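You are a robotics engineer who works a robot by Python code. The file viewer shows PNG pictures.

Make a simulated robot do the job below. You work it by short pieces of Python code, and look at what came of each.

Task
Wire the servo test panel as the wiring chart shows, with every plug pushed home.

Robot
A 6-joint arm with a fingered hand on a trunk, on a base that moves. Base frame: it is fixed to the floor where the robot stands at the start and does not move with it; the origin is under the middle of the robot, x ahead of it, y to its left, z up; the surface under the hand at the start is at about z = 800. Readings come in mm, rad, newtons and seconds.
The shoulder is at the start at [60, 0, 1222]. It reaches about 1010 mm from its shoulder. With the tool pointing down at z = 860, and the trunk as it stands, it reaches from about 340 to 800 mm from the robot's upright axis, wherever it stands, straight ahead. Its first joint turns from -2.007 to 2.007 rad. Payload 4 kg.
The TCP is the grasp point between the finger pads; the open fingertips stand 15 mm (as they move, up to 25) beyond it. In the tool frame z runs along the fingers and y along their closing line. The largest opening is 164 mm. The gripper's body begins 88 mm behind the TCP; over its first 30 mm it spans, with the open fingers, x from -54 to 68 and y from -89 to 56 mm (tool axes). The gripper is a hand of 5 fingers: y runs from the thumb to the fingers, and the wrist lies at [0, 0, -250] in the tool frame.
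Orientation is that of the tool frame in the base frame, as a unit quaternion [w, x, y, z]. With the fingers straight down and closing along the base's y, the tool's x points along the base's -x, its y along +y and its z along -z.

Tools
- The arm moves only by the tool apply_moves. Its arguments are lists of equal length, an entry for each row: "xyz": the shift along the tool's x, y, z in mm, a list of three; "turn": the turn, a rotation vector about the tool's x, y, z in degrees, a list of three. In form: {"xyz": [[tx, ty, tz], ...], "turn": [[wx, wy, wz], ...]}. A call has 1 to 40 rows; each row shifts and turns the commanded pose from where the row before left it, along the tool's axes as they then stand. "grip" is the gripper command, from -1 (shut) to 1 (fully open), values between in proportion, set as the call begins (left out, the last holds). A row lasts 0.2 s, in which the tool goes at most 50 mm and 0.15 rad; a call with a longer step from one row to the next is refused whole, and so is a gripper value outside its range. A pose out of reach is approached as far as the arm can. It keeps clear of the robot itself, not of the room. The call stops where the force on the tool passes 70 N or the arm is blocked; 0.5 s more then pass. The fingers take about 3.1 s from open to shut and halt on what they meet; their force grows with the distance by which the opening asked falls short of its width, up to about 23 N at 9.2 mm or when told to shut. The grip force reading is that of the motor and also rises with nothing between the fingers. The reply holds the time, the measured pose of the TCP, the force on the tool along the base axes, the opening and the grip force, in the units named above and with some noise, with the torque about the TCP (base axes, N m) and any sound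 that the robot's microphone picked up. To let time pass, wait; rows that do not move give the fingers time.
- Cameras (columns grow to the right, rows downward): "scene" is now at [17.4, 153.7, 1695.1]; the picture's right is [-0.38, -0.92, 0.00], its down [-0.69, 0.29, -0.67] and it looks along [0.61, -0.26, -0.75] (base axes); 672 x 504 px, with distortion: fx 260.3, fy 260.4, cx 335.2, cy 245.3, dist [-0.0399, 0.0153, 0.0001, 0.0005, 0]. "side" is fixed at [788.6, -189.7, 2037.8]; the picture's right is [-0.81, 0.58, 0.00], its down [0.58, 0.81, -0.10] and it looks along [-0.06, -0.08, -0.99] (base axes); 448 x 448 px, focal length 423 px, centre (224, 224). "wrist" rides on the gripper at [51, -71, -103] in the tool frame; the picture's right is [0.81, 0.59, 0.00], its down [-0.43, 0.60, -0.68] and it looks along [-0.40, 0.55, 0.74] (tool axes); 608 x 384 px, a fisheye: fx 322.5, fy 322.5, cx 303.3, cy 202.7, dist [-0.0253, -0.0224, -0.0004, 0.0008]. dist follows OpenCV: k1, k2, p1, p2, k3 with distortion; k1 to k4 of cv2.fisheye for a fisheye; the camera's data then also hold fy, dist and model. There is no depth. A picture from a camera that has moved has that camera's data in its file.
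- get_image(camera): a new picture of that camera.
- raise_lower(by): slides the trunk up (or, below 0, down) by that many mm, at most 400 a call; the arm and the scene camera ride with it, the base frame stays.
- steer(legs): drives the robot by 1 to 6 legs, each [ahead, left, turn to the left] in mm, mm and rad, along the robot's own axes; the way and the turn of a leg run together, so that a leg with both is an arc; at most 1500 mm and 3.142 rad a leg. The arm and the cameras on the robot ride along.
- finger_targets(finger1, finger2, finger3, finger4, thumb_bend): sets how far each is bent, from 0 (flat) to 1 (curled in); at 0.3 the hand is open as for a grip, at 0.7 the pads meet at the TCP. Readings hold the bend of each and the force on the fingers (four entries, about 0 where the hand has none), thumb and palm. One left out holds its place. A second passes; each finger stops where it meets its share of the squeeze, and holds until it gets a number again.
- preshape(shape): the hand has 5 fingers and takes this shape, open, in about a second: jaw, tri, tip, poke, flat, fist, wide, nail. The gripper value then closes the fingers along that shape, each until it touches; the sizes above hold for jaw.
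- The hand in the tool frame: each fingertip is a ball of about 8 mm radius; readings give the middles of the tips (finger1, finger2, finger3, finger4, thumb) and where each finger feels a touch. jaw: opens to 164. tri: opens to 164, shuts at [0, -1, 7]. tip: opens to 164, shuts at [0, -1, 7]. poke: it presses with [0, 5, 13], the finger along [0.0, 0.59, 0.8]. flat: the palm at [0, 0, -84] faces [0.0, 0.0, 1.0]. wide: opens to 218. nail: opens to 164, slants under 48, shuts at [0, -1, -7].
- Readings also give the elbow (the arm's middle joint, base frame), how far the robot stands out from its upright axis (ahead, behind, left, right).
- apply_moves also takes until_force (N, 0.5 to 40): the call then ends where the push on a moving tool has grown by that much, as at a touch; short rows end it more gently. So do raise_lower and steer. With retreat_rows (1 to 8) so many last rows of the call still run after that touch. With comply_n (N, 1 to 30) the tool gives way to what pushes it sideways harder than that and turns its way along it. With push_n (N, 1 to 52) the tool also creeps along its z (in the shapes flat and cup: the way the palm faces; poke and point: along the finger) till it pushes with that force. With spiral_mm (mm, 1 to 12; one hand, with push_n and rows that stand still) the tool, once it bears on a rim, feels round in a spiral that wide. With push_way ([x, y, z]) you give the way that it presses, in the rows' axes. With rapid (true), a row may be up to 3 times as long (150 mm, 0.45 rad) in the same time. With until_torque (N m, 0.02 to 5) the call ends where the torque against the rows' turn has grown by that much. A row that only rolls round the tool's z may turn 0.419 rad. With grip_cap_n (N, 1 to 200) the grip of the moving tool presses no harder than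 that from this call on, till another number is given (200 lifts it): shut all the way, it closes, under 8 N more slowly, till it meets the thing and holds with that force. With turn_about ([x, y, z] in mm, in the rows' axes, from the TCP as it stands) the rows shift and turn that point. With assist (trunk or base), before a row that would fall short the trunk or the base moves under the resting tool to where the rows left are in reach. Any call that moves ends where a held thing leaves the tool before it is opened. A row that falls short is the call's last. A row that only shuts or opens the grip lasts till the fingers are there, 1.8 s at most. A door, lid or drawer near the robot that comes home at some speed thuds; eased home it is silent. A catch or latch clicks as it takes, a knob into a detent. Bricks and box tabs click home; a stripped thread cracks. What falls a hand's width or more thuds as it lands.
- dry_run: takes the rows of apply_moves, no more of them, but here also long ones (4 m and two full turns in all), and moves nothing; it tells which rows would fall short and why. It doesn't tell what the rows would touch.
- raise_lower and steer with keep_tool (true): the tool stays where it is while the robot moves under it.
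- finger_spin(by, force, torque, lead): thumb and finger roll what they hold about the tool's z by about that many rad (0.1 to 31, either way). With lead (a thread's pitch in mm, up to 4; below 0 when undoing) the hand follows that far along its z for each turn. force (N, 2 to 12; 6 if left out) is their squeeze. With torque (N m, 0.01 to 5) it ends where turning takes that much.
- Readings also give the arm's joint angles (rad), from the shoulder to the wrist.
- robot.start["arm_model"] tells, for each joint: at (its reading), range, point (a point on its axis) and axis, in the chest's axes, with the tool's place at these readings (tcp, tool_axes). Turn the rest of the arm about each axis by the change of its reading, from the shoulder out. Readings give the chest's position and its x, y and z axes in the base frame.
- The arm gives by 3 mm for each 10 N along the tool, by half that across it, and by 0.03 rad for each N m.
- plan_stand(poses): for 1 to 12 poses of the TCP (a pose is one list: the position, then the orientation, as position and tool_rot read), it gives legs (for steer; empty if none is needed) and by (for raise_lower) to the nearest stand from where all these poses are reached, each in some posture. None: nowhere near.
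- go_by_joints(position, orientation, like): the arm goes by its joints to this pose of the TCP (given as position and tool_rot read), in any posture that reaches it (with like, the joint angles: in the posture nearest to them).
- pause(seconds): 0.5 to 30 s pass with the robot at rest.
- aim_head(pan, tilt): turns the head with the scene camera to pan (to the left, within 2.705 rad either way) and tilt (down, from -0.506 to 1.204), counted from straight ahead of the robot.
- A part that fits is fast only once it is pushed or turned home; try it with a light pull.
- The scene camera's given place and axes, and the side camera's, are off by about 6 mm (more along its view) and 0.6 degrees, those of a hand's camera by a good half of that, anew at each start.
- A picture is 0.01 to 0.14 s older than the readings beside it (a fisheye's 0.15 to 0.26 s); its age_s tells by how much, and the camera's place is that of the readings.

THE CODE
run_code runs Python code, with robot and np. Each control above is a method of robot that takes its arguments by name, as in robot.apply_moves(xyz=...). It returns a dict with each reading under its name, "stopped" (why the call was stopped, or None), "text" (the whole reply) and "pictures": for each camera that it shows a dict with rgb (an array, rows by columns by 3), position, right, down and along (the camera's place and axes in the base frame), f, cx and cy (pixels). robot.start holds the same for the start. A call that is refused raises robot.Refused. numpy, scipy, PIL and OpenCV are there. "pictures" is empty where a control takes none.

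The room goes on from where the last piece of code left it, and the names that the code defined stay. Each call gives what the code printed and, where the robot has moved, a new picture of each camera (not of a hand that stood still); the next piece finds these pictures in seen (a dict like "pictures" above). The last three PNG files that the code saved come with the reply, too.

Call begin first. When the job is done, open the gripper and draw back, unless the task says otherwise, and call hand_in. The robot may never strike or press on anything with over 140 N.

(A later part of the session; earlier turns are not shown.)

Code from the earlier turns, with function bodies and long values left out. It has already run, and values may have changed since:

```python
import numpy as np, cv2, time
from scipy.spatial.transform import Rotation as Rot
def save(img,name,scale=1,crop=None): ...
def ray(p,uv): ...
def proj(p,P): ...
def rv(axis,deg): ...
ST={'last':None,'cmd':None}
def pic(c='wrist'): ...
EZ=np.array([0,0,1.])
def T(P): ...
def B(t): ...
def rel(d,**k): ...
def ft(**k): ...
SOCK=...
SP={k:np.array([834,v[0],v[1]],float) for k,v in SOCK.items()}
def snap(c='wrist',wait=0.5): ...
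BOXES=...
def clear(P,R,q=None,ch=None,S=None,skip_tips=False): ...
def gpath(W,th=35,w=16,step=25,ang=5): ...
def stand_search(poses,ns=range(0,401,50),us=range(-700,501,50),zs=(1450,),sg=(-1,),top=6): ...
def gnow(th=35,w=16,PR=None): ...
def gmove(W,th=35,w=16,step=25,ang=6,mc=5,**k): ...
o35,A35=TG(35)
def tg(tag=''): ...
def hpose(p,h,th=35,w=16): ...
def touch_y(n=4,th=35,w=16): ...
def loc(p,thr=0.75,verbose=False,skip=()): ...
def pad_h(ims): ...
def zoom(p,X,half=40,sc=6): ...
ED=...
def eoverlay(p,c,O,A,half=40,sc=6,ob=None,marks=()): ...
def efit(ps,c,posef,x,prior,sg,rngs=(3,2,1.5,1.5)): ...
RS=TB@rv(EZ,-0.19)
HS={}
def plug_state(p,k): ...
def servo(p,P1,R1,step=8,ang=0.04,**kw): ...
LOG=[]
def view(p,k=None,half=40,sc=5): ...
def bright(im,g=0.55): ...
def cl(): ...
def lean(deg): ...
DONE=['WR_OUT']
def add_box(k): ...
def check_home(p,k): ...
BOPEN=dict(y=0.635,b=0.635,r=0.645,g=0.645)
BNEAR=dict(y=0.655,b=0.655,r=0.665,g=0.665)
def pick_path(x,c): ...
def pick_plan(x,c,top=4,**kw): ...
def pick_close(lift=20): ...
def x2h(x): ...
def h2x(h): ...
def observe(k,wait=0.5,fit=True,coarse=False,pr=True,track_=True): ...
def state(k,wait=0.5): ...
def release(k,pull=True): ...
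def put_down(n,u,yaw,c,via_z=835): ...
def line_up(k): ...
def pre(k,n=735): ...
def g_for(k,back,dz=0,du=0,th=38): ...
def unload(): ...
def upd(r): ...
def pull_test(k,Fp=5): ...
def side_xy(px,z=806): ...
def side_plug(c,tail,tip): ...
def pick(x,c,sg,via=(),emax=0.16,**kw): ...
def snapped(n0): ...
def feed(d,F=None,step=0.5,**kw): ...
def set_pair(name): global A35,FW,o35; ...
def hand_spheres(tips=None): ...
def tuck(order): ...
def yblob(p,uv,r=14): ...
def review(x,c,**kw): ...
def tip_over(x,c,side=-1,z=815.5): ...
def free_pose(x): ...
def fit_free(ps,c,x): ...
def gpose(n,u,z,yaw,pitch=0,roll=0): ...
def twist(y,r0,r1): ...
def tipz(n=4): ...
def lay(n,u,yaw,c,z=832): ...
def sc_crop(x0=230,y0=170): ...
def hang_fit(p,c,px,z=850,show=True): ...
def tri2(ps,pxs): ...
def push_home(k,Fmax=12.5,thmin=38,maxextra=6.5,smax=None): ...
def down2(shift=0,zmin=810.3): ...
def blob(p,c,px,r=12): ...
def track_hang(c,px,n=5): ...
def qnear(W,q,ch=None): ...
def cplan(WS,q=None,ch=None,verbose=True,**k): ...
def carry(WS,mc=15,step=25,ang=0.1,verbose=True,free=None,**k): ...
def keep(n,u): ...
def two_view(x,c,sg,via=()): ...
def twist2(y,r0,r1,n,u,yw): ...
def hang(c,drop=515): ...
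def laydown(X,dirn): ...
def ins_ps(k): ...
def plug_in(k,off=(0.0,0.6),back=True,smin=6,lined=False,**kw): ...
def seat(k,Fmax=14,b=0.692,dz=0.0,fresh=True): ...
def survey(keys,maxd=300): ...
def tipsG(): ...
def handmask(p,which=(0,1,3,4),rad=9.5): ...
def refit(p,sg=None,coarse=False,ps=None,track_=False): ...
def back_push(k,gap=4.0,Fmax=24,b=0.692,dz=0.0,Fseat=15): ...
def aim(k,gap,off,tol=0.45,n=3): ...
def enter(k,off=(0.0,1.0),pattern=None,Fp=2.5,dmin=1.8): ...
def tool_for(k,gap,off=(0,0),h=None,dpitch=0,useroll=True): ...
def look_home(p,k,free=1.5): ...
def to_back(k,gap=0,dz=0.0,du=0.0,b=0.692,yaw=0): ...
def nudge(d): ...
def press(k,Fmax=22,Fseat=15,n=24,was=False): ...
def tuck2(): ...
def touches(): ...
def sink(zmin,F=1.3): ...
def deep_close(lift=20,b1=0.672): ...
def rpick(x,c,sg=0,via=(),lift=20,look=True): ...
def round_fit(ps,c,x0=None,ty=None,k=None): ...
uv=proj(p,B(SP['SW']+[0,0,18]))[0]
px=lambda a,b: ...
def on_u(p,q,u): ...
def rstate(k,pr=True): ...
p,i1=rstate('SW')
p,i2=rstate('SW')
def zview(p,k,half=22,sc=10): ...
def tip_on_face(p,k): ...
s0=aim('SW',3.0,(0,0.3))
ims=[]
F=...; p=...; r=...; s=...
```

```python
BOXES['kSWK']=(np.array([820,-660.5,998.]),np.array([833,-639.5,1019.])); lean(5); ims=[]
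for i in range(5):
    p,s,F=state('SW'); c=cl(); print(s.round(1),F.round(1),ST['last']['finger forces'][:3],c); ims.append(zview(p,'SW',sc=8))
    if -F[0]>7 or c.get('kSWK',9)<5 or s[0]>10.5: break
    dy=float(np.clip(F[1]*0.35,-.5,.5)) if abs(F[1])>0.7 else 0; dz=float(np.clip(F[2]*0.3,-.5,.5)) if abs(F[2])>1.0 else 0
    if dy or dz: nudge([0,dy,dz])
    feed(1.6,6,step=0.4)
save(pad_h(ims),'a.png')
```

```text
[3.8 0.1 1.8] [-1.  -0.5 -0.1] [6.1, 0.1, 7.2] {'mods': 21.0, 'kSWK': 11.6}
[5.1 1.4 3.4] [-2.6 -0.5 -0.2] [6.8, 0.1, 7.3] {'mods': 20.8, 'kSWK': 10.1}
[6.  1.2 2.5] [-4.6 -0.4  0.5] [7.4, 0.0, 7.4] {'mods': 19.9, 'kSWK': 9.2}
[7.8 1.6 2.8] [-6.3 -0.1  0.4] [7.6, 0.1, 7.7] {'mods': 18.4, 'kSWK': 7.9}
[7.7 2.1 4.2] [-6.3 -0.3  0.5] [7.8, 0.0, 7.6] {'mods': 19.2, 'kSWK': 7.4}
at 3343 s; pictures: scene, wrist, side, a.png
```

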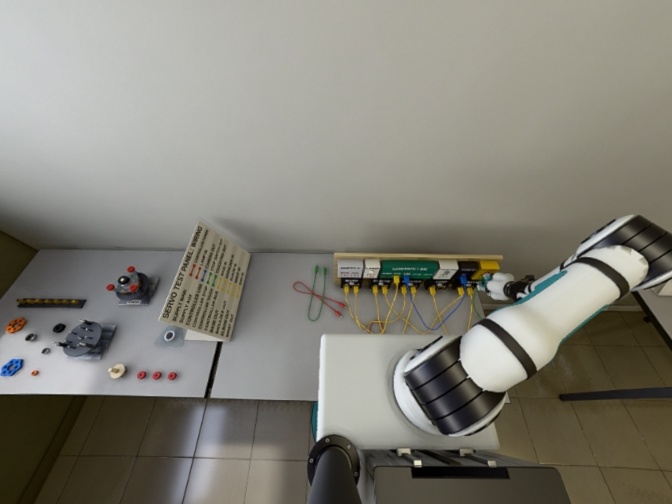

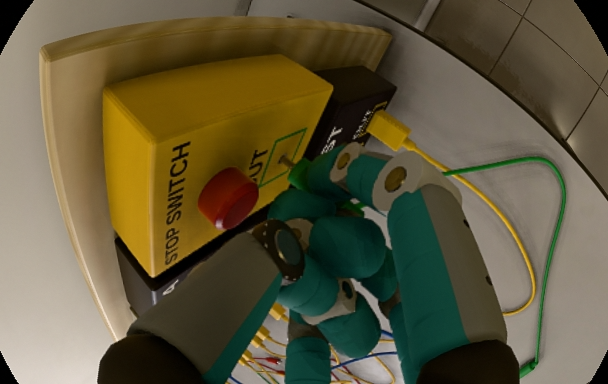

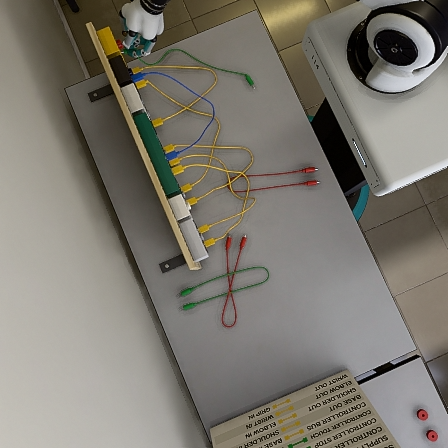

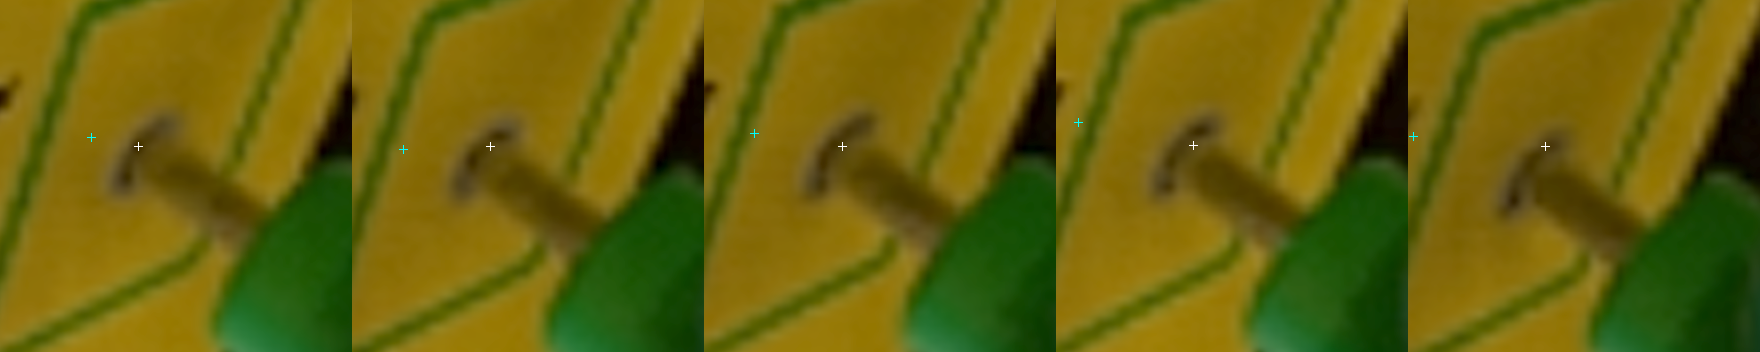

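```python
def sock_fit(p,k,g0s=(-6,-9,-12),sa=6,show=True):
    c=SOCK[k][2]; t0=ED[c]['tl']
    def pf(p,x):
        A=RS@Rot.from_euler('ZYX',x[3:],degrees=True).as_matrix(); return B(SP[k]+[0,x[1],0.2+x[2]])+A[:,0]*x[0],A
    best=None
    try:
        for g0 in g0s:
            ED[c]['tl']=max(-g0-2.5,0.5) if g0<-3 else -6
            x0=np.array([g0,0,0,0,0,0.]); x,e,ob=efit([p],c,pf,x0,x0,(5,.4,.4,sa,sa,0.01 if c in 'rg' else 1),rngs=(4,3,2,1.5,1.2)); n=sum(o[1].sum() for o in ob[0])
            if best is None or e/(n+1)<best[0]: best=(e/(n+1),x,e,bright(eoverlay(p,c,*pf(p,x),half=36,sc=6,ob=ob[0]),0.7))
    finally: ED[c]['tl']=t0
    print(k,'gap %.1f off %s yaw %.1f pitch %.1f e %.2f'%(-best[1][0],best[1][1:3].round(1),best[1][3],best[1][4],best[2])); return best[1],best[3]
p=snap(); x,im=sock_fit(p,'SW'); ty=touch_y(6); P,R=p['tool']; print(ty,[ (T(P+R@(o35+A35@a))-SP['SW']).round(1) for a in ty],gnow()); tg(); save(im,'a.png')
```

```text
SW gap 6.5 off [0.2 0.2] yaw -4.6 pitch -3.4 e 0.21
[[-2.24 -4.21 -1.65]
 [-0.27  6.51 -3.65]] [array([-24. ,  -3.9,   1.3]), array([-22.4,   6.9,  -0.6])] [ 808.9  -649.16  973.29    2.38   -1.76   -0.19]
 b [0.7, 0.81, 0.7, 0.93, 1.0] f3 [-1.78 10.24  2.17] f1 [-2.79 -8.69  0.97] ff [7.6, 0.0, 7.9, 0.0, 0.0]
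at 3345 s; pictures: scene, wrist, side, a.png
```

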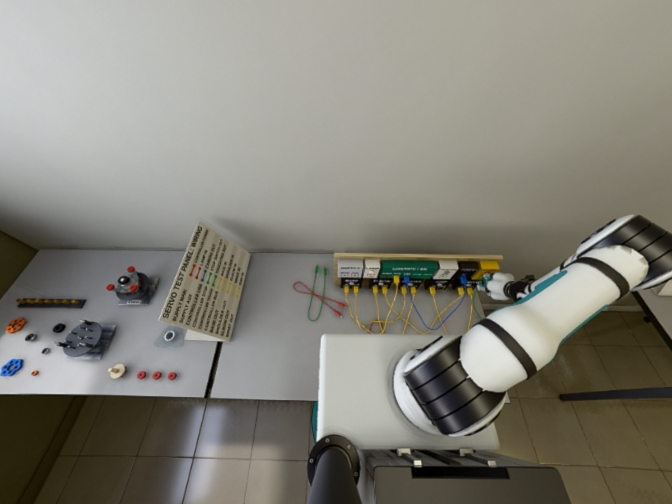

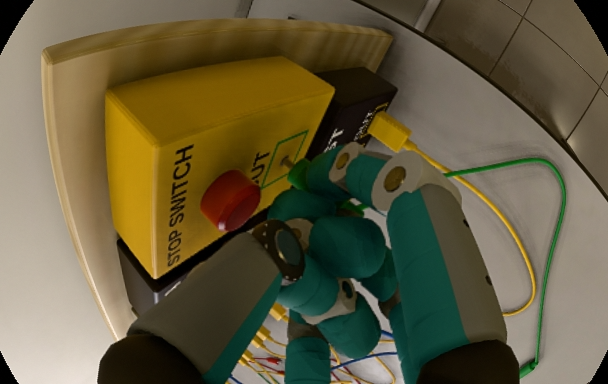

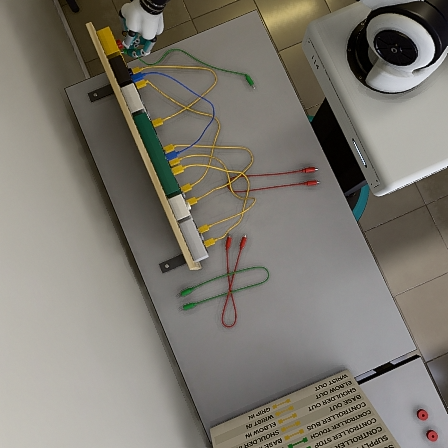

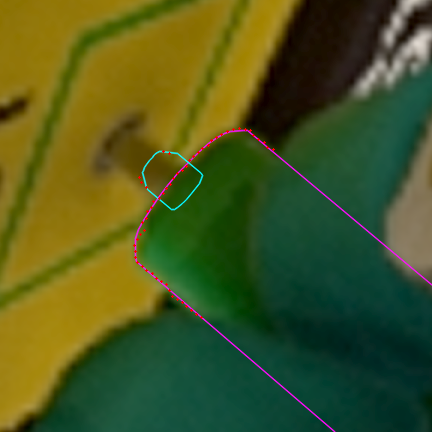

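```python
def behind(k,gap,dz,du=0,b=0.71,yaw=0):
    c=SOCK[k][2]; L=ED[c]['L']; P,R=g_for(k,L+gap+13,dz,du)
    if yaw: X=B(SP[k]+[-(L+gap),0,0]); Rr=rv(EZ,yaw); P=X+Rr@(P-X); R=Rr@R
    p=snap(); servo(p,P,R,step=3); want=gnow(PR=(P,R))[:3]
    for it in range(2):
        G=[]
        for j in range(3): p=snap(); loc(p,skip=DONE+[k]); G.append(gnow(PR=p['tool'])[:3])
        d=want-np.mean(G,0)
        if np.abs(d[1:]).max()<0.5: break
        nudge(d)
    x,im=sock_fit(p,k); ft(finger1=0.68,finger3=0.68); ft(finger1=b,finger3=b); upd(robot.pause(seconds=0.5)); tg(); print(touches(),T(ST['last']['mean force']).round(1))
    return [im,bright(zoom(snap(),(290,170),50,4),.7)]
unload(); ft(finger1=0.655,finger3=0.655); ims=behind('SW',6.5,-4.5); save(pad_h(ims),'a.png')
```

```text
SW gap 7.4 off [0.2 0.1] yaw 1.0 pitch 1.3 e 0.22
 b [0.7, 0.81, 0.7, 0.93, 1.0] f3 [2.91 7.59 0.94] f1 [ 1.75 -7.32  1.59] ff [7.1, 0.0, 6.6, 0.0, 0.1]
[(1, 968.4, [7.1, -4.1, 2.2]), (3, 968.5, [6.1, 3.3, 2.3])] [-3.7 -0.  -0.3]
at 3361 s; pictures: scene, wrist, side, a.png
```

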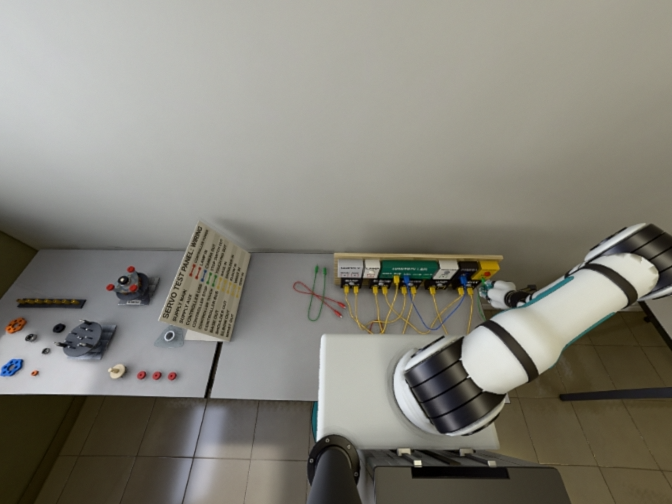

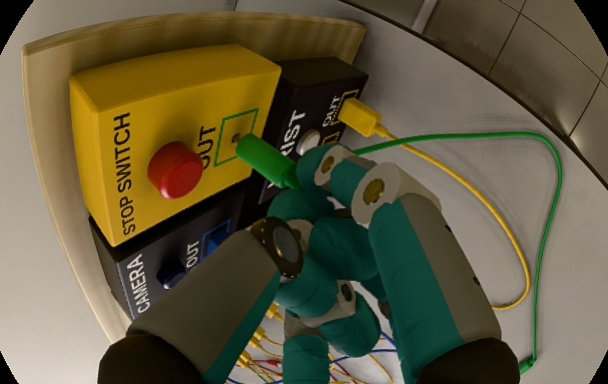

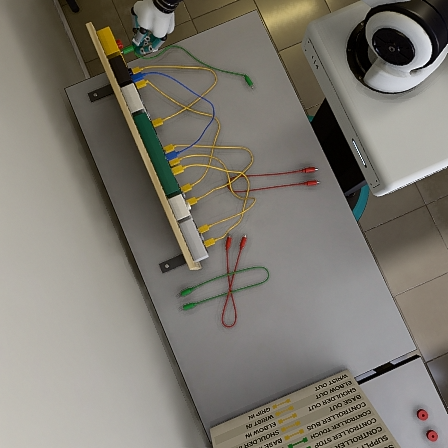

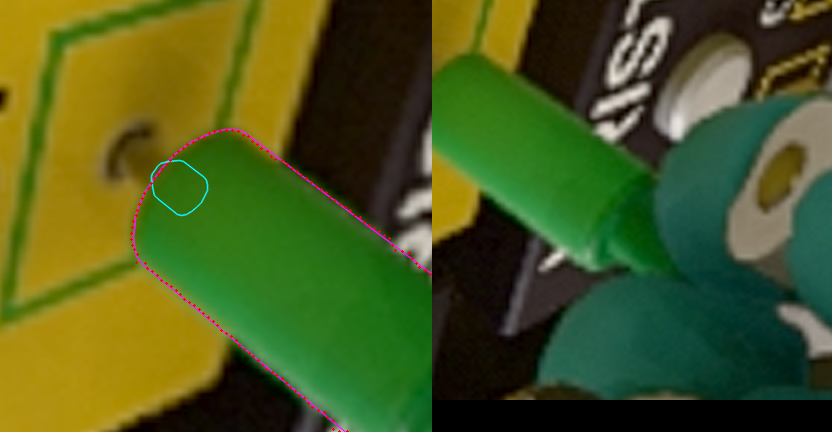

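```python
sn=press('SW',Fmax=17,Fseat=13,n=12); p=snap(wait=0); x,im=sock_fit(p,'SW',g0s=(0,-3,-6)); print(touches(),cl()); save(pad_h([im,bright(zoom(p,(290,170),54,4),.7)]),'a.png')
```

```text
-46.9 F [-5.3 -0.1 -0.6] ff [7.8, 0.0, 7.5] 
   -45.6 F [-7.  -0.2  0.1] ff [8.6, 0.1, 8.3] 
   -45.4 F [-7.4  0.4  0.2] ff [8.8, 0.0, 9.0] 
   -41.3 F [-6.3  0.4 -0.1] ff [5.8, 0.1, 6.1] 
   -41.0 F [-8.1  0.3  0.3] ff [6.4, 0.0, 6.7] 
   -40.2 F [-10.3   0.3  -0.3] ff [6.6, 0.0, 7.1] 
   -38.2 F [-9.   0.3 -0.3] ff [5.5, 0.0, 7.1] 
   [3374.8] heard: snap
   -35.9 F [-9.5 -0.2 -0.5] ff [6.8, 0.1, 7.0] *
   -34.3 F [-10.1   0.2   0.4] ff [6.6, 0.0, 6.9] *
   -34.2 F [-11.    0.    0.3] ff [7.1, 0.1, 6.9] *
   -32.8 F [-14.    0.3  -0.1] ff [8.1, 0.0, 8.1] *
SW gap -0.7 off [0.9 0.3] yaw 2.1 pitch 5.0 e 0.25
[(1, 968.9, [4.9, -3.7, 4.3]), (3, 967.6, [7.2, 5.7, 2.8])] {'mods': 21.9, 'kSWK': 17.5}
at 3379 s; pictures: scene, wrist, side, a.png
```

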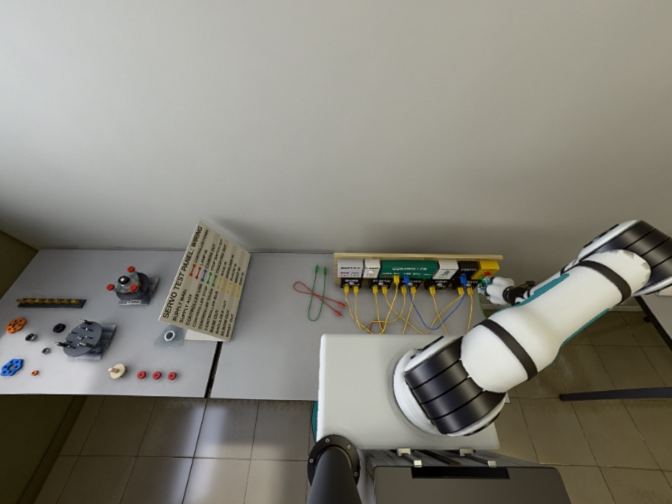

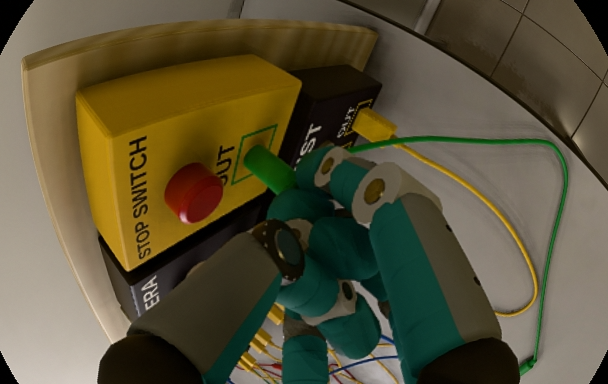

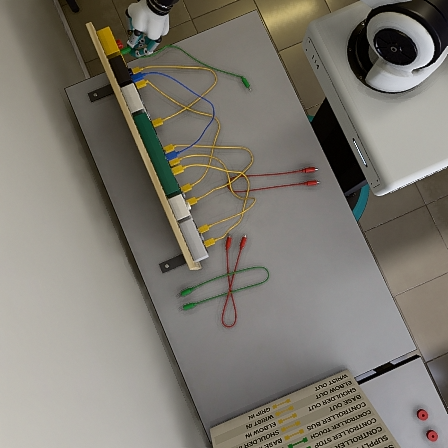

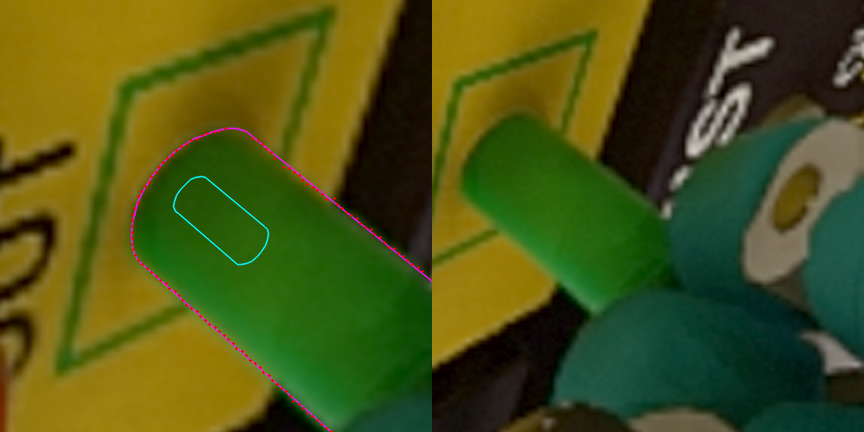

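```python
import inspect
print(gnow()); print(DONE)
```

```text
[ 798.25 -650.82  965.05   -0.24   -2.93    0.24]
['WR_OUT', 'GRIP_IN', 'ELB_OUT', 'WR_IN', 'SH_OUT', 'ELB_IN', 'SH_IN', 'BASE_OUT', 'BASE_IN', 'BUS', 'CAM', 'USB']
at 3379 s; pictures: none, as the robot has not moved
```

```python
unload(); print(T(ST['last']['mean force']).round(1), cl(), BOPEN, BNEAR)
ft(finger1=0.645,finger3=0.645); upd(robot.pause(seconds=0.5)); tg(); print(touches(), ST['last']['finger forces'])
save(bright(zoom(snap(),(290,170),90,4),.7),'a.png')
```

```text
[-0.   2.3 -0. ] {'kSWK': 22.4} {'y': 0.635, 'b': 0.635, 'r': 0.645, 'g': 0.645} {'y': 0.655, 'b': 0.655, 'r': 0.665, 'g': 0.665}
 b [0.65, 0.81, 0.64, 0.93, 1.0] f3 [-0.33 18.59 -0.96] f1 [ -1.19 -18.93   0.14] ff [0.0, 0.0, 0.0, 0.0, 0.0]
[] [0.0, 0.0, 0.0, 0.0, 0.0, 0.1]
at 3392 s; pictures: scene, wrist, side, a.png
```

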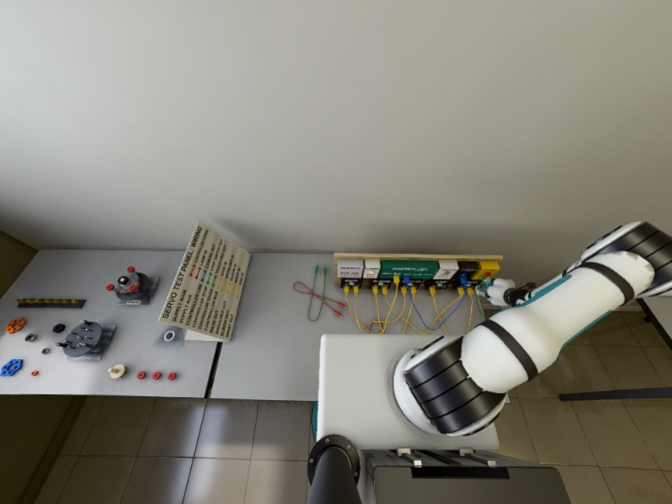

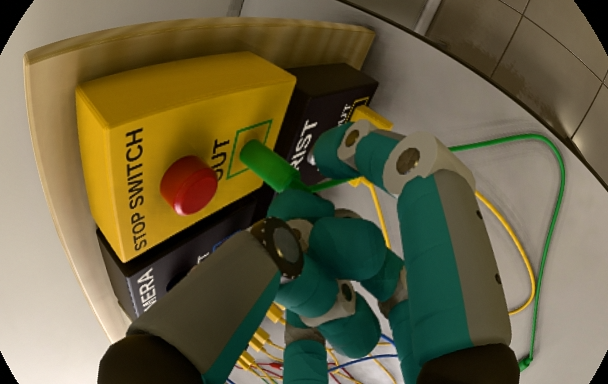

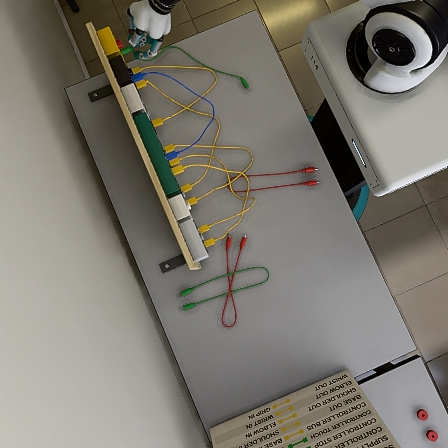

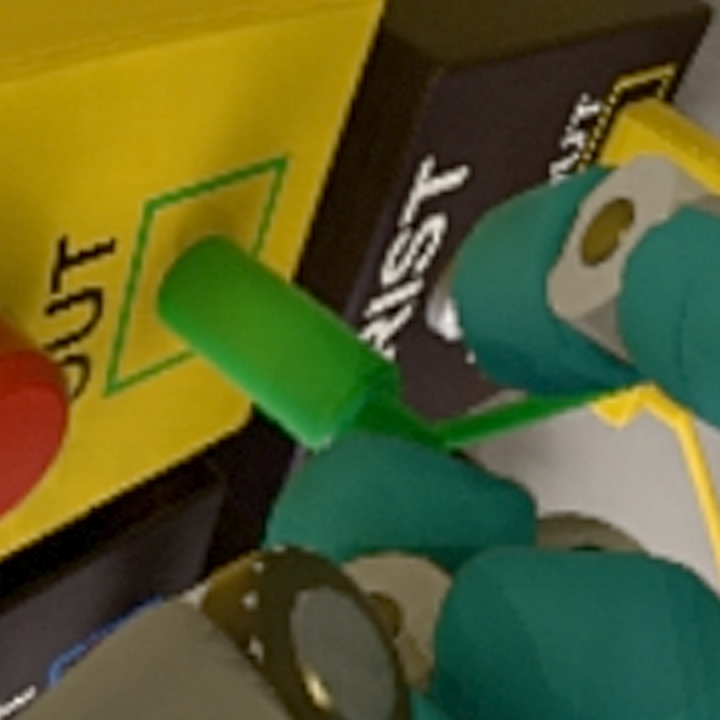

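```python
rel([-14,0,14],step=4); print(cl()); rel([-50,0,16]); print(gnow(), ST['last']['joint angles'])
p=snap(); loc(p,skip=DONE+['SW']); x,e,im=check_home(p,'SW'); print(x,e,p['nloc']); save(im,'a.png')
DONE.append('SW'); add_box('SW')
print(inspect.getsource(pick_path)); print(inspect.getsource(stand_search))
```

```text
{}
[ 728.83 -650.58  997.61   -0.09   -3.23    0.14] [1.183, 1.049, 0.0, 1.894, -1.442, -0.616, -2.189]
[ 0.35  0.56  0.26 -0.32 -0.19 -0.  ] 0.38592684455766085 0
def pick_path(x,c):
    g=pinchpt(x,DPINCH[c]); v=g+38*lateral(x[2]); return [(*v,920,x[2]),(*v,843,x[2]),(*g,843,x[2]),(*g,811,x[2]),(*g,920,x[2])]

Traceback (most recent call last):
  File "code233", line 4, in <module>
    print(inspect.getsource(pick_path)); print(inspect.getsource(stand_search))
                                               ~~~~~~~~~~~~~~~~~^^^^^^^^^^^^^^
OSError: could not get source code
at 3395 s; pictures: scene, wrist, side, a.png
```

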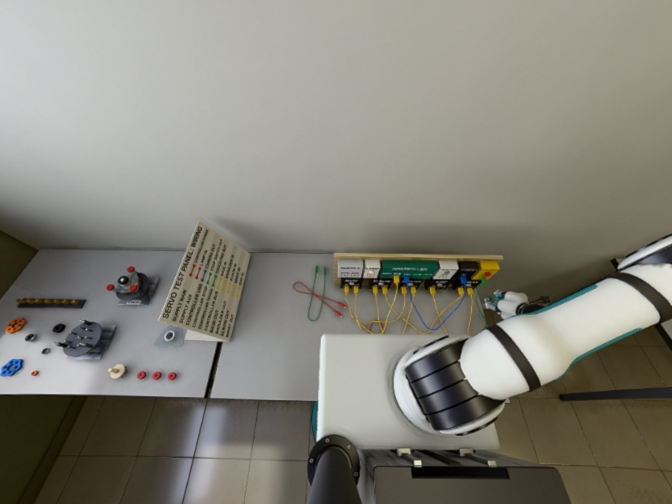

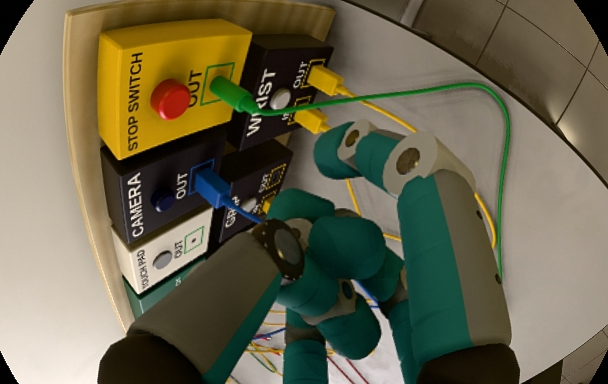

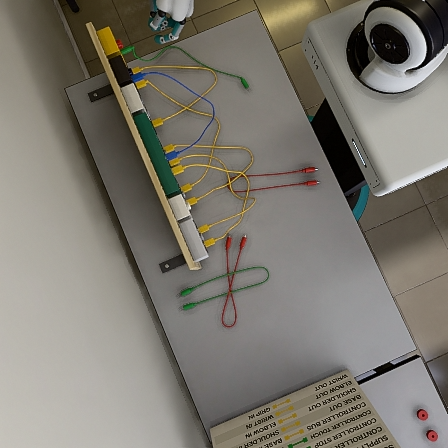

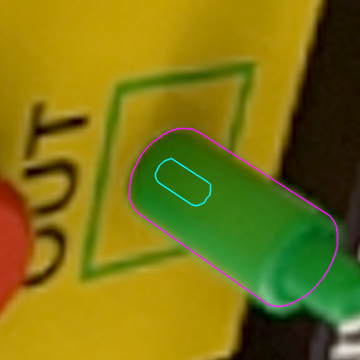

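```python
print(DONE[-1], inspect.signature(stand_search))
ps_=pic('side'); save(zoom(ps_,(244,82),20,16),'a.png')
x=side_plug('g',(242,77),(249,92)); xg=x
pick_plan(x,'g')
```

```text
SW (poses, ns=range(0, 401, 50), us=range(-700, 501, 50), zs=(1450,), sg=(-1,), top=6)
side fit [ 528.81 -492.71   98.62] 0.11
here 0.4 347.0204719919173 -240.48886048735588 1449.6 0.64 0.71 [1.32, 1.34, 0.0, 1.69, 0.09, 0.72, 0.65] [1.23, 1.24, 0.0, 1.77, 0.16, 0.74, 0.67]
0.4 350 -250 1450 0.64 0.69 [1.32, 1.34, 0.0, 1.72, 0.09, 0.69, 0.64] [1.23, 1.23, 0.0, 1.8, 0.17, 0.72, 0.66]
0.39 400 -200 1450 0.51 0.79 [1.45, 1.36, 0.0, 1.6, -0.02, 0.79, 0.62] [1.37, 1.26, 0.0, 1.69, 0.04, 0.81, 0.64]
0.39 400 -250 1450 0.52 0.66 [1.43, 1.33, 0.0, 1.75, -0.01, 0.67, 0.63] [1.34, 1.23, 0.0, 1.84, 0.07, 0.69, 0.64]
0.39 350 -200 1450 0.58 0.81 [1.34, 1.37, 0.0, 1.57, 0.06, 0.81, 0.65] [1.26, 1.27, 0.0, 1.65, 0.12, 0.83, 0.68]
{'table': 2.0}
at 3395 s; pictures: a.png
```

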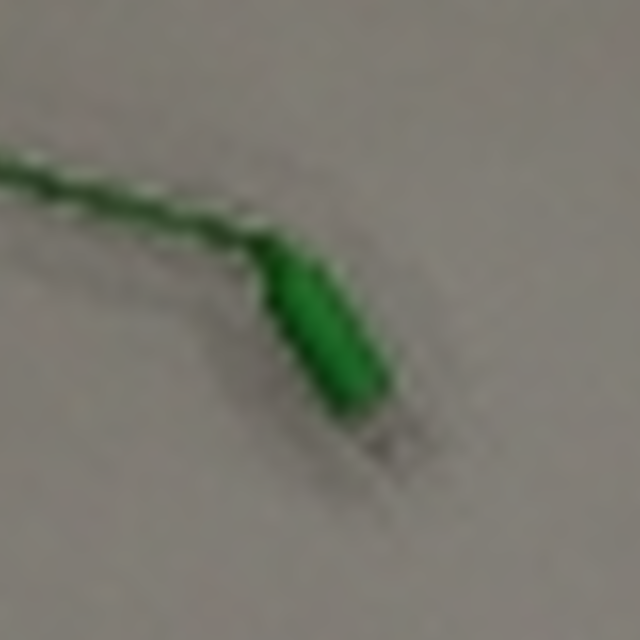

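```python
ps=gpath(pick_path(xg,'g'),step=60)
print('pick -1'); [print(*r) for r in stand_search(ps,sg=(-1,),top=5)]
print('ins -1'); [print(*r) for r in stand_search(ins_ps('STOP'),sg=(-1,),top=5)]
print('ins +1'); [print(*r) for r in stand_search(ins_ps('STOP'),sg=(1,),top=5)]
print(robot.start['arm_model'])
```

```text
pick -1
0.35 150 -400 1450 0.41 0.63 [0.7, 1.33, 0.0, 1.79, -2.45, -0.63, -2.48] [0.64, 1.23, 0.0, 1.8, -2.45, -0.69, -2.39]
0.34 100 -450 1450 0.52 0.64 [0.53, 1.33, 0.0, 1.75, -2.31, -0.65, -2.44] [0.48, 1.24, 0.0, 1.75, -2.35, -0.71, -2.33]
0.33 100 -400 1450 0.39 0.7 [0.63, 1.35, 0.0, 1.67, -2.46, -0.7, -2.38] [0.57, 1.26, 0.0, 1.67, -2.47, -0.76, -2.29]
0.33 100 -500 1450 0.48 0.61 [0.42, 1.32, 0.0, 1.82, -2.15, -0.61, -2.51] [0.37, 1.23, 0.0, 1.81, -2.21, -0.66, -2.38]
0.33 50 -450 1450 0.47 0.72 [0.48, 1.36, 0.0, 1.62, -2.36, -0.72, -2.31] [0.43, 1.28, 0.0, 1.61, -2.39, -0.78, -2.21]
ins -1
0.36 400 -50 1450 0.44 0.41 [1.19, 1.03, 0.0, 2.13, -1.17, -0.62, -2.54] [0.93, 1.03, 0.0, 1.99, -1.15, -0.41, -2.27]
0.35 350 -100 1450 0.38 0.4 [0.99, 1.02, 0.0, 2.18, -0.92, -0.65, -2.6] [0.76, 1.03, 0.0, 2.0, -0.94, -0.4, -2.32]
0.34 300 -150 1450 0.36 0.37 [0.78, 1.02, 0.0, 2.2, -0.7, -0.67, -2.61] [0.59, 1.04, 0.0, 1.98, -0.77, -0.37, -2.32]
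0.33 350 -50 1450 0.49 0.37 [1.06, 1.03, 0.0, 2.07, -1.11, -0.59, -2.45] [0.84, 1.06, 0.0, 1.89, -1.21, -0.37, -2.11]
0.31 300 -100 1450 0.46 0.34 [0.88, 1.03, 0.0, 2.11, -0.88, -0.61, -2.5] [0.68, 1.06, 0.0, 1.89, -1.03, -0.34, -2.14]
ins +1
0.36 400 -50 1450 0.44 0.41 [1.19, 1.03, 0.0, 2.13, 1.97, 0.62, 0.61] [0.93, 1.03, 0.0, 1.99, 1.99, 0.41, 0.87]
0.35 350 -100 1450 0.38 0.4 [0.99, 1.02, 0.0, 2.18, 2.22, 0.65, 0.54] [0.76, 1.03, 0.0, 2.0, 2.2, 0.4, 0.83]
0.34 300 -150 1450 0.36 0.37 [0.78, 1.02, 0.0, 2.2, 2.44, 0.67, 0.54] [0.59, 1.04, 0.0, 1.98, 2.37, 0.37, 0.83]
0.33 350 -50 1450 0.49 0.37 [1.06, 1.03, 0.0, 2.07, 2.03, 0.59, 0.69] [0.84, 1.06, 0.0, 1.89, 1.93, 0.37, 1.03]
0.31 300 -100 1450 0.46 0.34 [0.88, 1.03, 0.0, 2.11, 2.26, 0.61, 0.64] [0.68, 1.06, 0.0, 1.89, 2.11, 0.34, 1.01]
{'at': [0.68399, 0.08971, 0.0, 1.82352, -0.00017, 1.22819, -2.25479], 'range': [[-1.95477, 1.95477], [-0.31416, 2.70526], [0.0, 0.0], [0.03491, 2.56563], [-2.86234, 2.86234], [-1.41372, 1.41372], [-3.00197, 3.00197]], 'point': [[59.2, 0.0, -99.6], [59.1, 0.0, 0.4], [66.4, -6.0, 105.8], [113.5, -44.5, 348.3], [218.0, -129.7, 341.6], [418.8, -293.3, 249.4], [418.8, -293.3, 179.4]], 'axis': [[0.0007, 0.0, -1.0], [0.6319, 0.7751, 0.0004], [0.0, 0.0, 0.0], [0.6319, 0.7751, 0.0004], [0.7303, -0.5952, -0.3354], [0.6319, 0.7751, 0.0003], [0.0007, -0.0001, -1.0]], 'slides': [False, False, False, False, False, False, False], 'tcp': [418.9, -293.4, -0.6], 'tool_axes': [[-1.0, 0.0, -0.0007], [0.0, 1.0, -0.0001], [0.0007, -0.0001, -1.0]]}
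at 3395 s; pictures: none, as the robot has not moved
```

```python
rel([-30,0,30]); keep(200,-260); keep(100,-400)
W=pick_path(xg,'g'); print(W)
QS,PS,m,c=cplan([((600,-580,1020,40),0),(W[0],0)])
```

```text
base (array([ 200.83, -261.71]), np.float64(0.005098752392618949)) None
None [ 701.88 -649.62 1027.68    0.09   -3.2     0.15] [0.941, 1.009, 0.0, 1.813, -1.374, -0.534, -1.99]
base (array([ 100.23, -392.93]), np.float64(0.00662825311663362)) None
None [ 700.99 -641.78 1027.24    0.18   -3.2     0.08] [0.581, 0.986, 0.0, 1.887, -0.864, -0.463, -2.178]
[(np.float64(494.380738087394), np.float64(-519.1617540952988), 920, np.float64(98.61741975945876)), (np.float64(494.380738087394), np.float64(-519.1617540952988), 843, np.float64(98.61741975945876)), (np.float64(531.951751215661), np.float64(-513.4679879852812), 843, np.float64(98.61741975945876)), (np.float64(531.951751215661), np.float64(-513.4679879852812), 811, np.float64(98.61741975945876)), (np.float64(531.951751215661), np.float64(-513.4679879852812), 920, np.float64(98.61741975945876))]
carry 20 rows margin 0.37 {} yaw 5..99 (span 94) pitch -3..1 roll 1 q [ 0.65  1.24  1.75 -2.49 -0.73 -2.35]
at 3403 s; pictures: scene, wrist, side
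```

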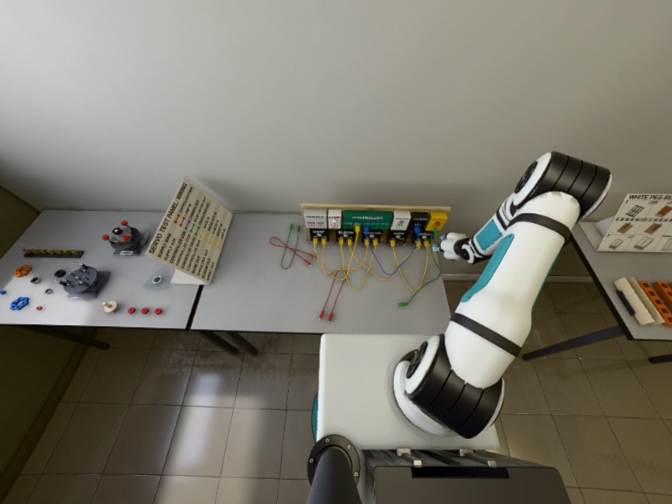

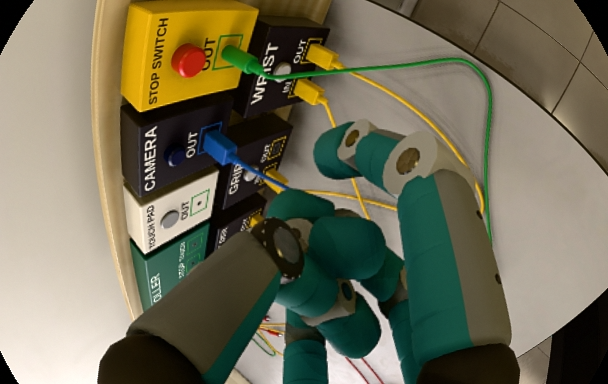

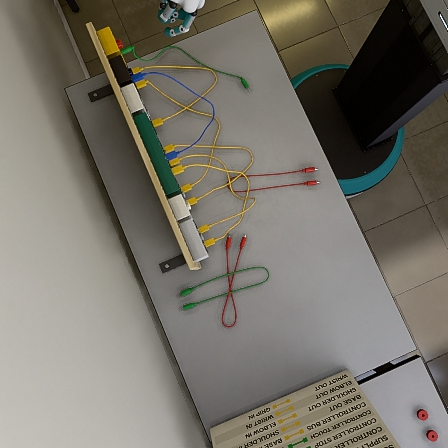

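```python
tuck2(); rpick(xg,'g',sg=0,via=[((600,-580,1020,40),0)]); print(HS)
```

```text
[0.5, 0.5, 0.5, 0.92, 1.0] [[-8.8, -45.7, -4.8], [-35.4, -0.2, -24.9], [-7.5, 46.4, -5.1], [-29.5, -10.9, 27.3], [-47.3, 18.3, 32.8]] [0.0, 0.0, 0.0, 0.0, 0.0, 0.0]
[0.64, 0.79, 0.64, 0.91, 1.0] [[-0.7, -19.5, -1.6], [-8.2, 0.4, 17.5], [-1.9, 19.4, -1.6], [-28.4, -11.2, 25.9], [-46.9, 17.9, 33.0]] [0.1, 0.1, 0.0, 0.0, 0.0, 0.0]
carry 17 rows margin 0.37 {} yaw 6..99 (span 93) pitch -3..1 roll 1 q [ 0.65  1.24  1.75 -2.49 -0.73 -2.35]
plug [ 527.55 -491.76   97.71] 0.09
down at [ 529.06 -512.48  811.03] want [ 530.37 -512.57] touch [(1, np.float64(800.1))] F [-0.02, 0.07, 2.29]
closed b [0.71, 0.8, 0.71, 0.92, 1.0] f3 [0.56 8.97 4.54] f1 [ 2.68 -8.29  6.15] ff [6.6, 0.1, 7.3, 0.0, 0.1]
lifted b [0.71, 0.8, 0.71, 0.92, 1.0] f3 [0.56 8.97 4.54] f1 [ 2.68 -8.29  6.15] ff [6.4, 0.1, 7.0, 0.0, 0.1]
touch [[3.2, -4.7, -2.0], [2.0, 6.4, -4.1]] sep 11.4 yaw 6.2 fit [20.5  0.7 -4.9  7.8 -1.8 -0. ] e 0.27 n 92
{'c': 'g', 'y': 0.7169782613308877, 'h': array([21.84,  3.51, -4.25,  7.82, -1.77, -0.  ]), 'yaw': 7.821926724759738, 'syaw': 1.0}
at 3466 s; pictures: scene, wrist, side, a.png
```

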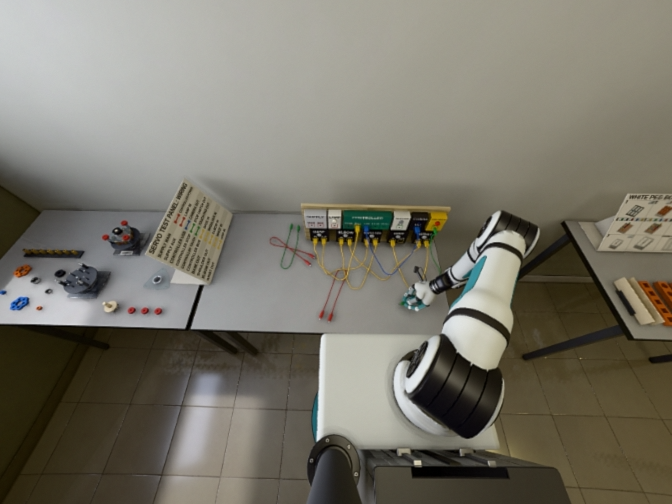

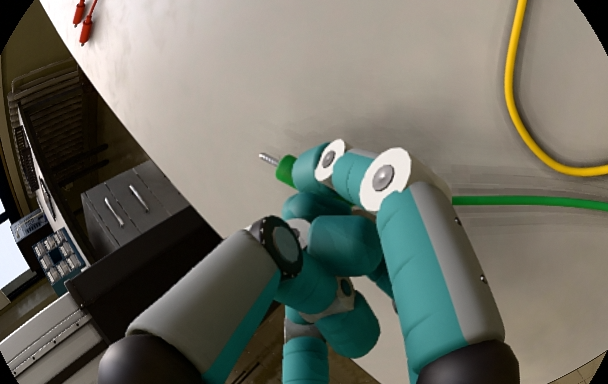

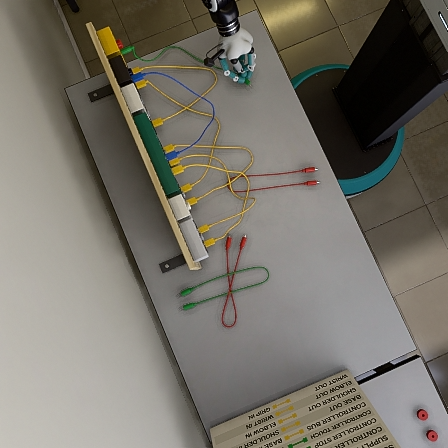

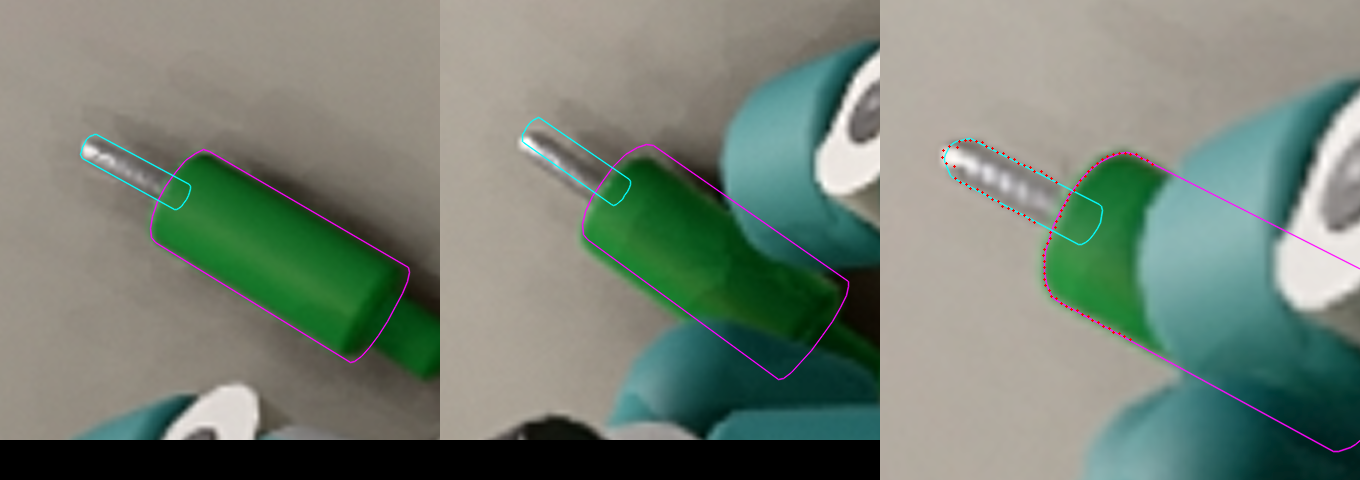

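```python
for r in stand_search(ins_ps('STOP'),ns=[150,200,250,300],us=[-350,-300,-250,-200],sg=(-1,),top=16): print(*r)
QS,PS,m,c=cplan([((545,-505,900,95),0),((600,-470,985,50),0),((640,-420,990,10),0)])
```

```text
0.28 250 -250 1450 0.33 0.35 [0.43, 1.02, 0.0, 2.24, -0.37, -0.72, -2.59] [0.32, 1.04, 0.0, 1.97, -0.43, -0.35, -2.39]
0.27 250 -200 1450 0.38 0.32 [0.57, 1.02, 0.0, 2.18, -0.52, -0.66, -2.57] [0.43, 1.05, 0.0, 1.92, -0.64, -0.32, -2.29]
0.25 250 -300 1450 0.28 0.37 [0.27, 1.02, 0.0, 2.28, -0.23, -0.77, -2.58] [0.2, 1.03, 0.0, 2.01, -0.25, -0.37, -2.46]
0.25 200 -350 1450 0.38 0.27 [0.09, 1.02, 0.0, 2.18, -0.08, -0.67, -2.52] [0.07, 1.06, 0.0, 1.88, -0.11, -0.27, -2.46]
0.24 200 -300 1450 0.4 0.26 [0.23, 1.02, 0.0, 2.16, -0.22, -0.65, -2.53] [0.18, 1.06, 0.0, 1.86, -0.31, -0.26, -2.37]
0.23 300 -200 1450 0.28 0.41 [0.66, 1.02, 0.0, 2.28, -0.54, -0.75, -2.66] [0.48, 1.02, 0.0, 2.05, -0.55, -0.41, -2.43]
0.21 200 -250 1450 0.44 0.25 [0.37, 1.03, 0.0, 2.12, -0.37, -0.62, -2.52] [0.28, 1.07, 0.0, 1.83, -0.54, -0.25, -2.24]
0.19 200 -200 1450 0.5 0.24 [0.49, 1.03, 0.0, 2.07, -0.52, -0.57, -2.48] [0.38, 1.09, 0.0, 1.77, -0.82, -0.24, -2.06]
0.17 300 -250 1450 0.22 0.45 [0.51, 1.03, 0.0, 2.34, -0.39, -0.82, -2.67] [0.36, 1.01, 0.0, 2.11, -0.38, -0.45, -2.5]
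0.15 150 -350 1450 0.5 0.16 [0.08, 1.04, 0.0, 2.05, -0.08, -0.56, -2.51] [0.06, 1.11, 0.0, 1.72, -0.17, -0.16, -2.4]
0.14 150 -300 1450 0.52 0.16 [0.21, 1.04, 0.0, 2.03, -0.23, -0.54, -2.49] [0.16, 1.11, 0.0, 1.7, -0.48, -0.16, -2.18]
0.13 300 -300 1450 0.18 0.48 [0.33, 1.05, 0.0, 2.39, -0.24, -0.89, -2.63] [0.23, 1.01, 0.0, 2.15, -0.22, -0.48, -2.52]
carry 23 rows margin 0.39 {} yaw 97..10 (span 87) pitch -2..0 roll 2 q [ 0.16  1.    2.17 -0.31 -0.64 -2.53]
at 3466 s; pictures: none, as the robot has not moved
```

```python
carry([((545,-505,900,95),0),((600,-470,985,50),0),((660,-420,990,10),0)]); tg()
keep(150,-300); gmove([(720,-390,985,0)]); keep(250,-250); carry([pre('STOP')]); tg(); k='STOP'; p,im=rstate(k); save(im,'a.png')
```

```text
carry 23 rows margin 0.41 {} yaw 97..10 (span 87) pitch -2..0 roll 1 q [ 0.15  1.    2.12 -0.32 -0.6  -2.5 ]
 b [0.71, 0.8, 0.71, 0.93, 1.0] f3 [-0.38  9.85  3.76] f1 [ 2.68 -8.29  6.15] ff [6.6, 0.0, 7.1, 0.0, 0.0]
base (array([ 149.94, -302.55]), np.float64(0.003764213989242121)) None
None [ 659.89 -423.97  992.21    9.99   -0.11   -0.13] [0.445, 0.991, 0.0, 2.183, -0.585, -0.641, -2.55]
base (array([ 246.65, -250.28]), np.float64(0.002235032779271645)) None
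None [ 717.95 -392.03  986.01   -0.07    0.08    0.05] [0.49, 1.007, 0.0, 2.267, -0.415, -0.728, -2.604]
carry 1 rows margin 0.33 {} yaw 0..0 (span 0) pitch -0..-0 roll 0 q [ 0.43  1.02  2.23 -0.37 -0.71 -2.58]
 b [0.71, 0.8, 0.71, 0.93, 1.0] f3 [-0.55  8.45  3.52] f1 [ 2.68 -8.29  6.15] ff [6.7, 0.0, 7.0, 0.1, 0.0]
touch [[4.9, -5.6, -2.1], [1.9, 5.3, -4.1]] sep 11.5 yaw 15.7 fit [20.4 -0.7 -4.  12.7 -1.7 -0. ] e 0.28 n 87
   tip [-61.    6.9   7.4  12.9  -1.6   0.1] nl 1 F [0.1 0.2 0.2] {}
at 3481 s; pictures: scene, wrist, side, a.png
```

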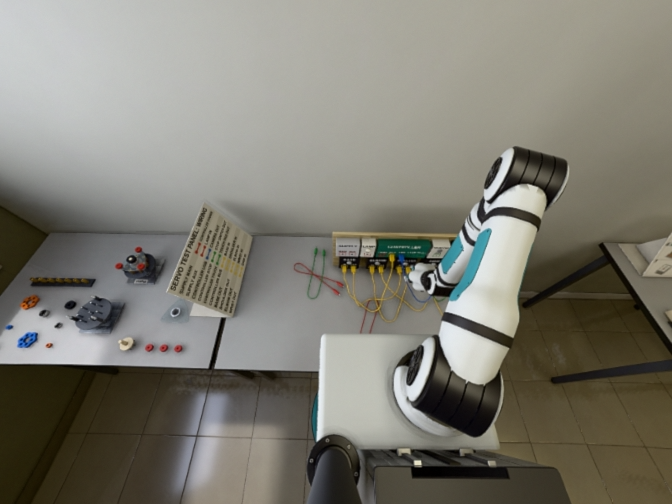

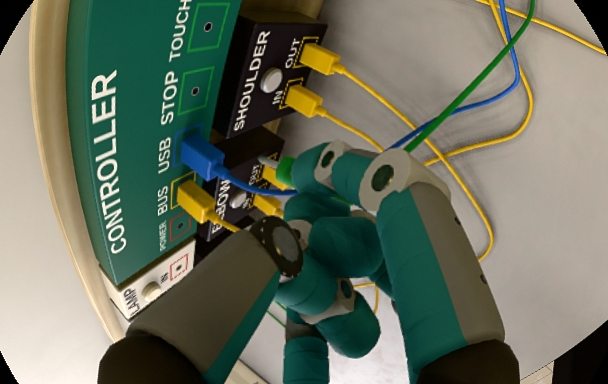

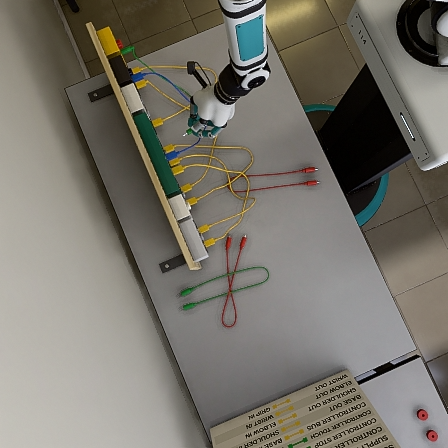

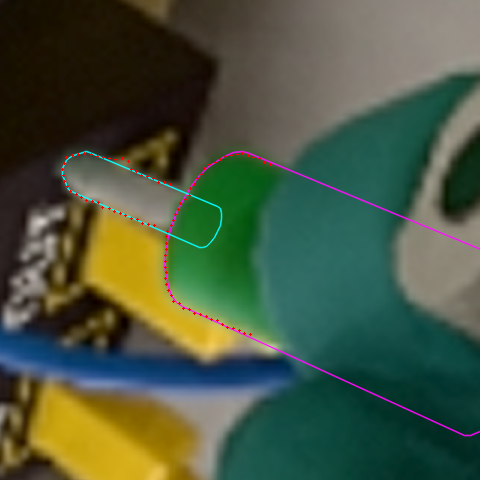

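```python
for gap in (22,4,-4,-8,-13):
    P,R=tool_for(k,gap); print(gap,gnow(PR=(P,R)),{a:round(b,1) for a,b in clear(P,R).items() if b<25})
```

```text
22 [ 774.73 -378.73  974.42  -12.85    1.69   -0.38] {}
4 [ 792.73 -378.73  974.42  -12.85    1.69   -0.38] {'pUSB': 13.4}
-4 [ 800.73 -378.73  974.42  -12.85    1.69   -0.38] {'mods': 19.5, 'pUSB': 8.6}
-8 [ 804.73 -378.73  974.42  -12.85    1.69   -0.38] {'mods': 15.5, 'pUSB': 6.9}
-13 [ 809.73 -378.73  974.42  -12.85    1.69   -0.38] {'mods': 10.5, 'pUSB': 6.1}
at 3481 s; pictures: none, as the robot has not moved
```

```python
servo(p,*tool_for(k,22)); p,im=rstate(k); servo(p,*tool_for(k,10,(0,0.3)),step=4); p,im2=rstate(k); save(pad_h([im,im2,zview(p,k)]),'a.png')
```

```text
touch [[4.5, -5.3, -2.1], [1.6, 5.9, -4.2]] sep 11.7 yaw 15.1 fit [23.1 -0.2 -4.3 16.   2.5 -0. ] e 0.35 n 72
   tip [-19.4   3.7  -3.    3.4   4.2   0.1] nl 2 F [ 0.3 -0.1 -0.6] {}
touch [[4.7, -5.5, -2.3], [2.1, 5.4, -4.0]] sep 11.3 yaw 13.4 fit [20.5 -0.5 -4.2 13.2 -3.3  0. ] e 0.17 n 55
   tip [-12.9  -2.5   3.9  -2.5  -5.9   0.1] nl 1 F [-0.  -0.  -0.2] {'pUSB': 19.4}
at 3488 s; pictures: scene, wrist, side, a.png
```

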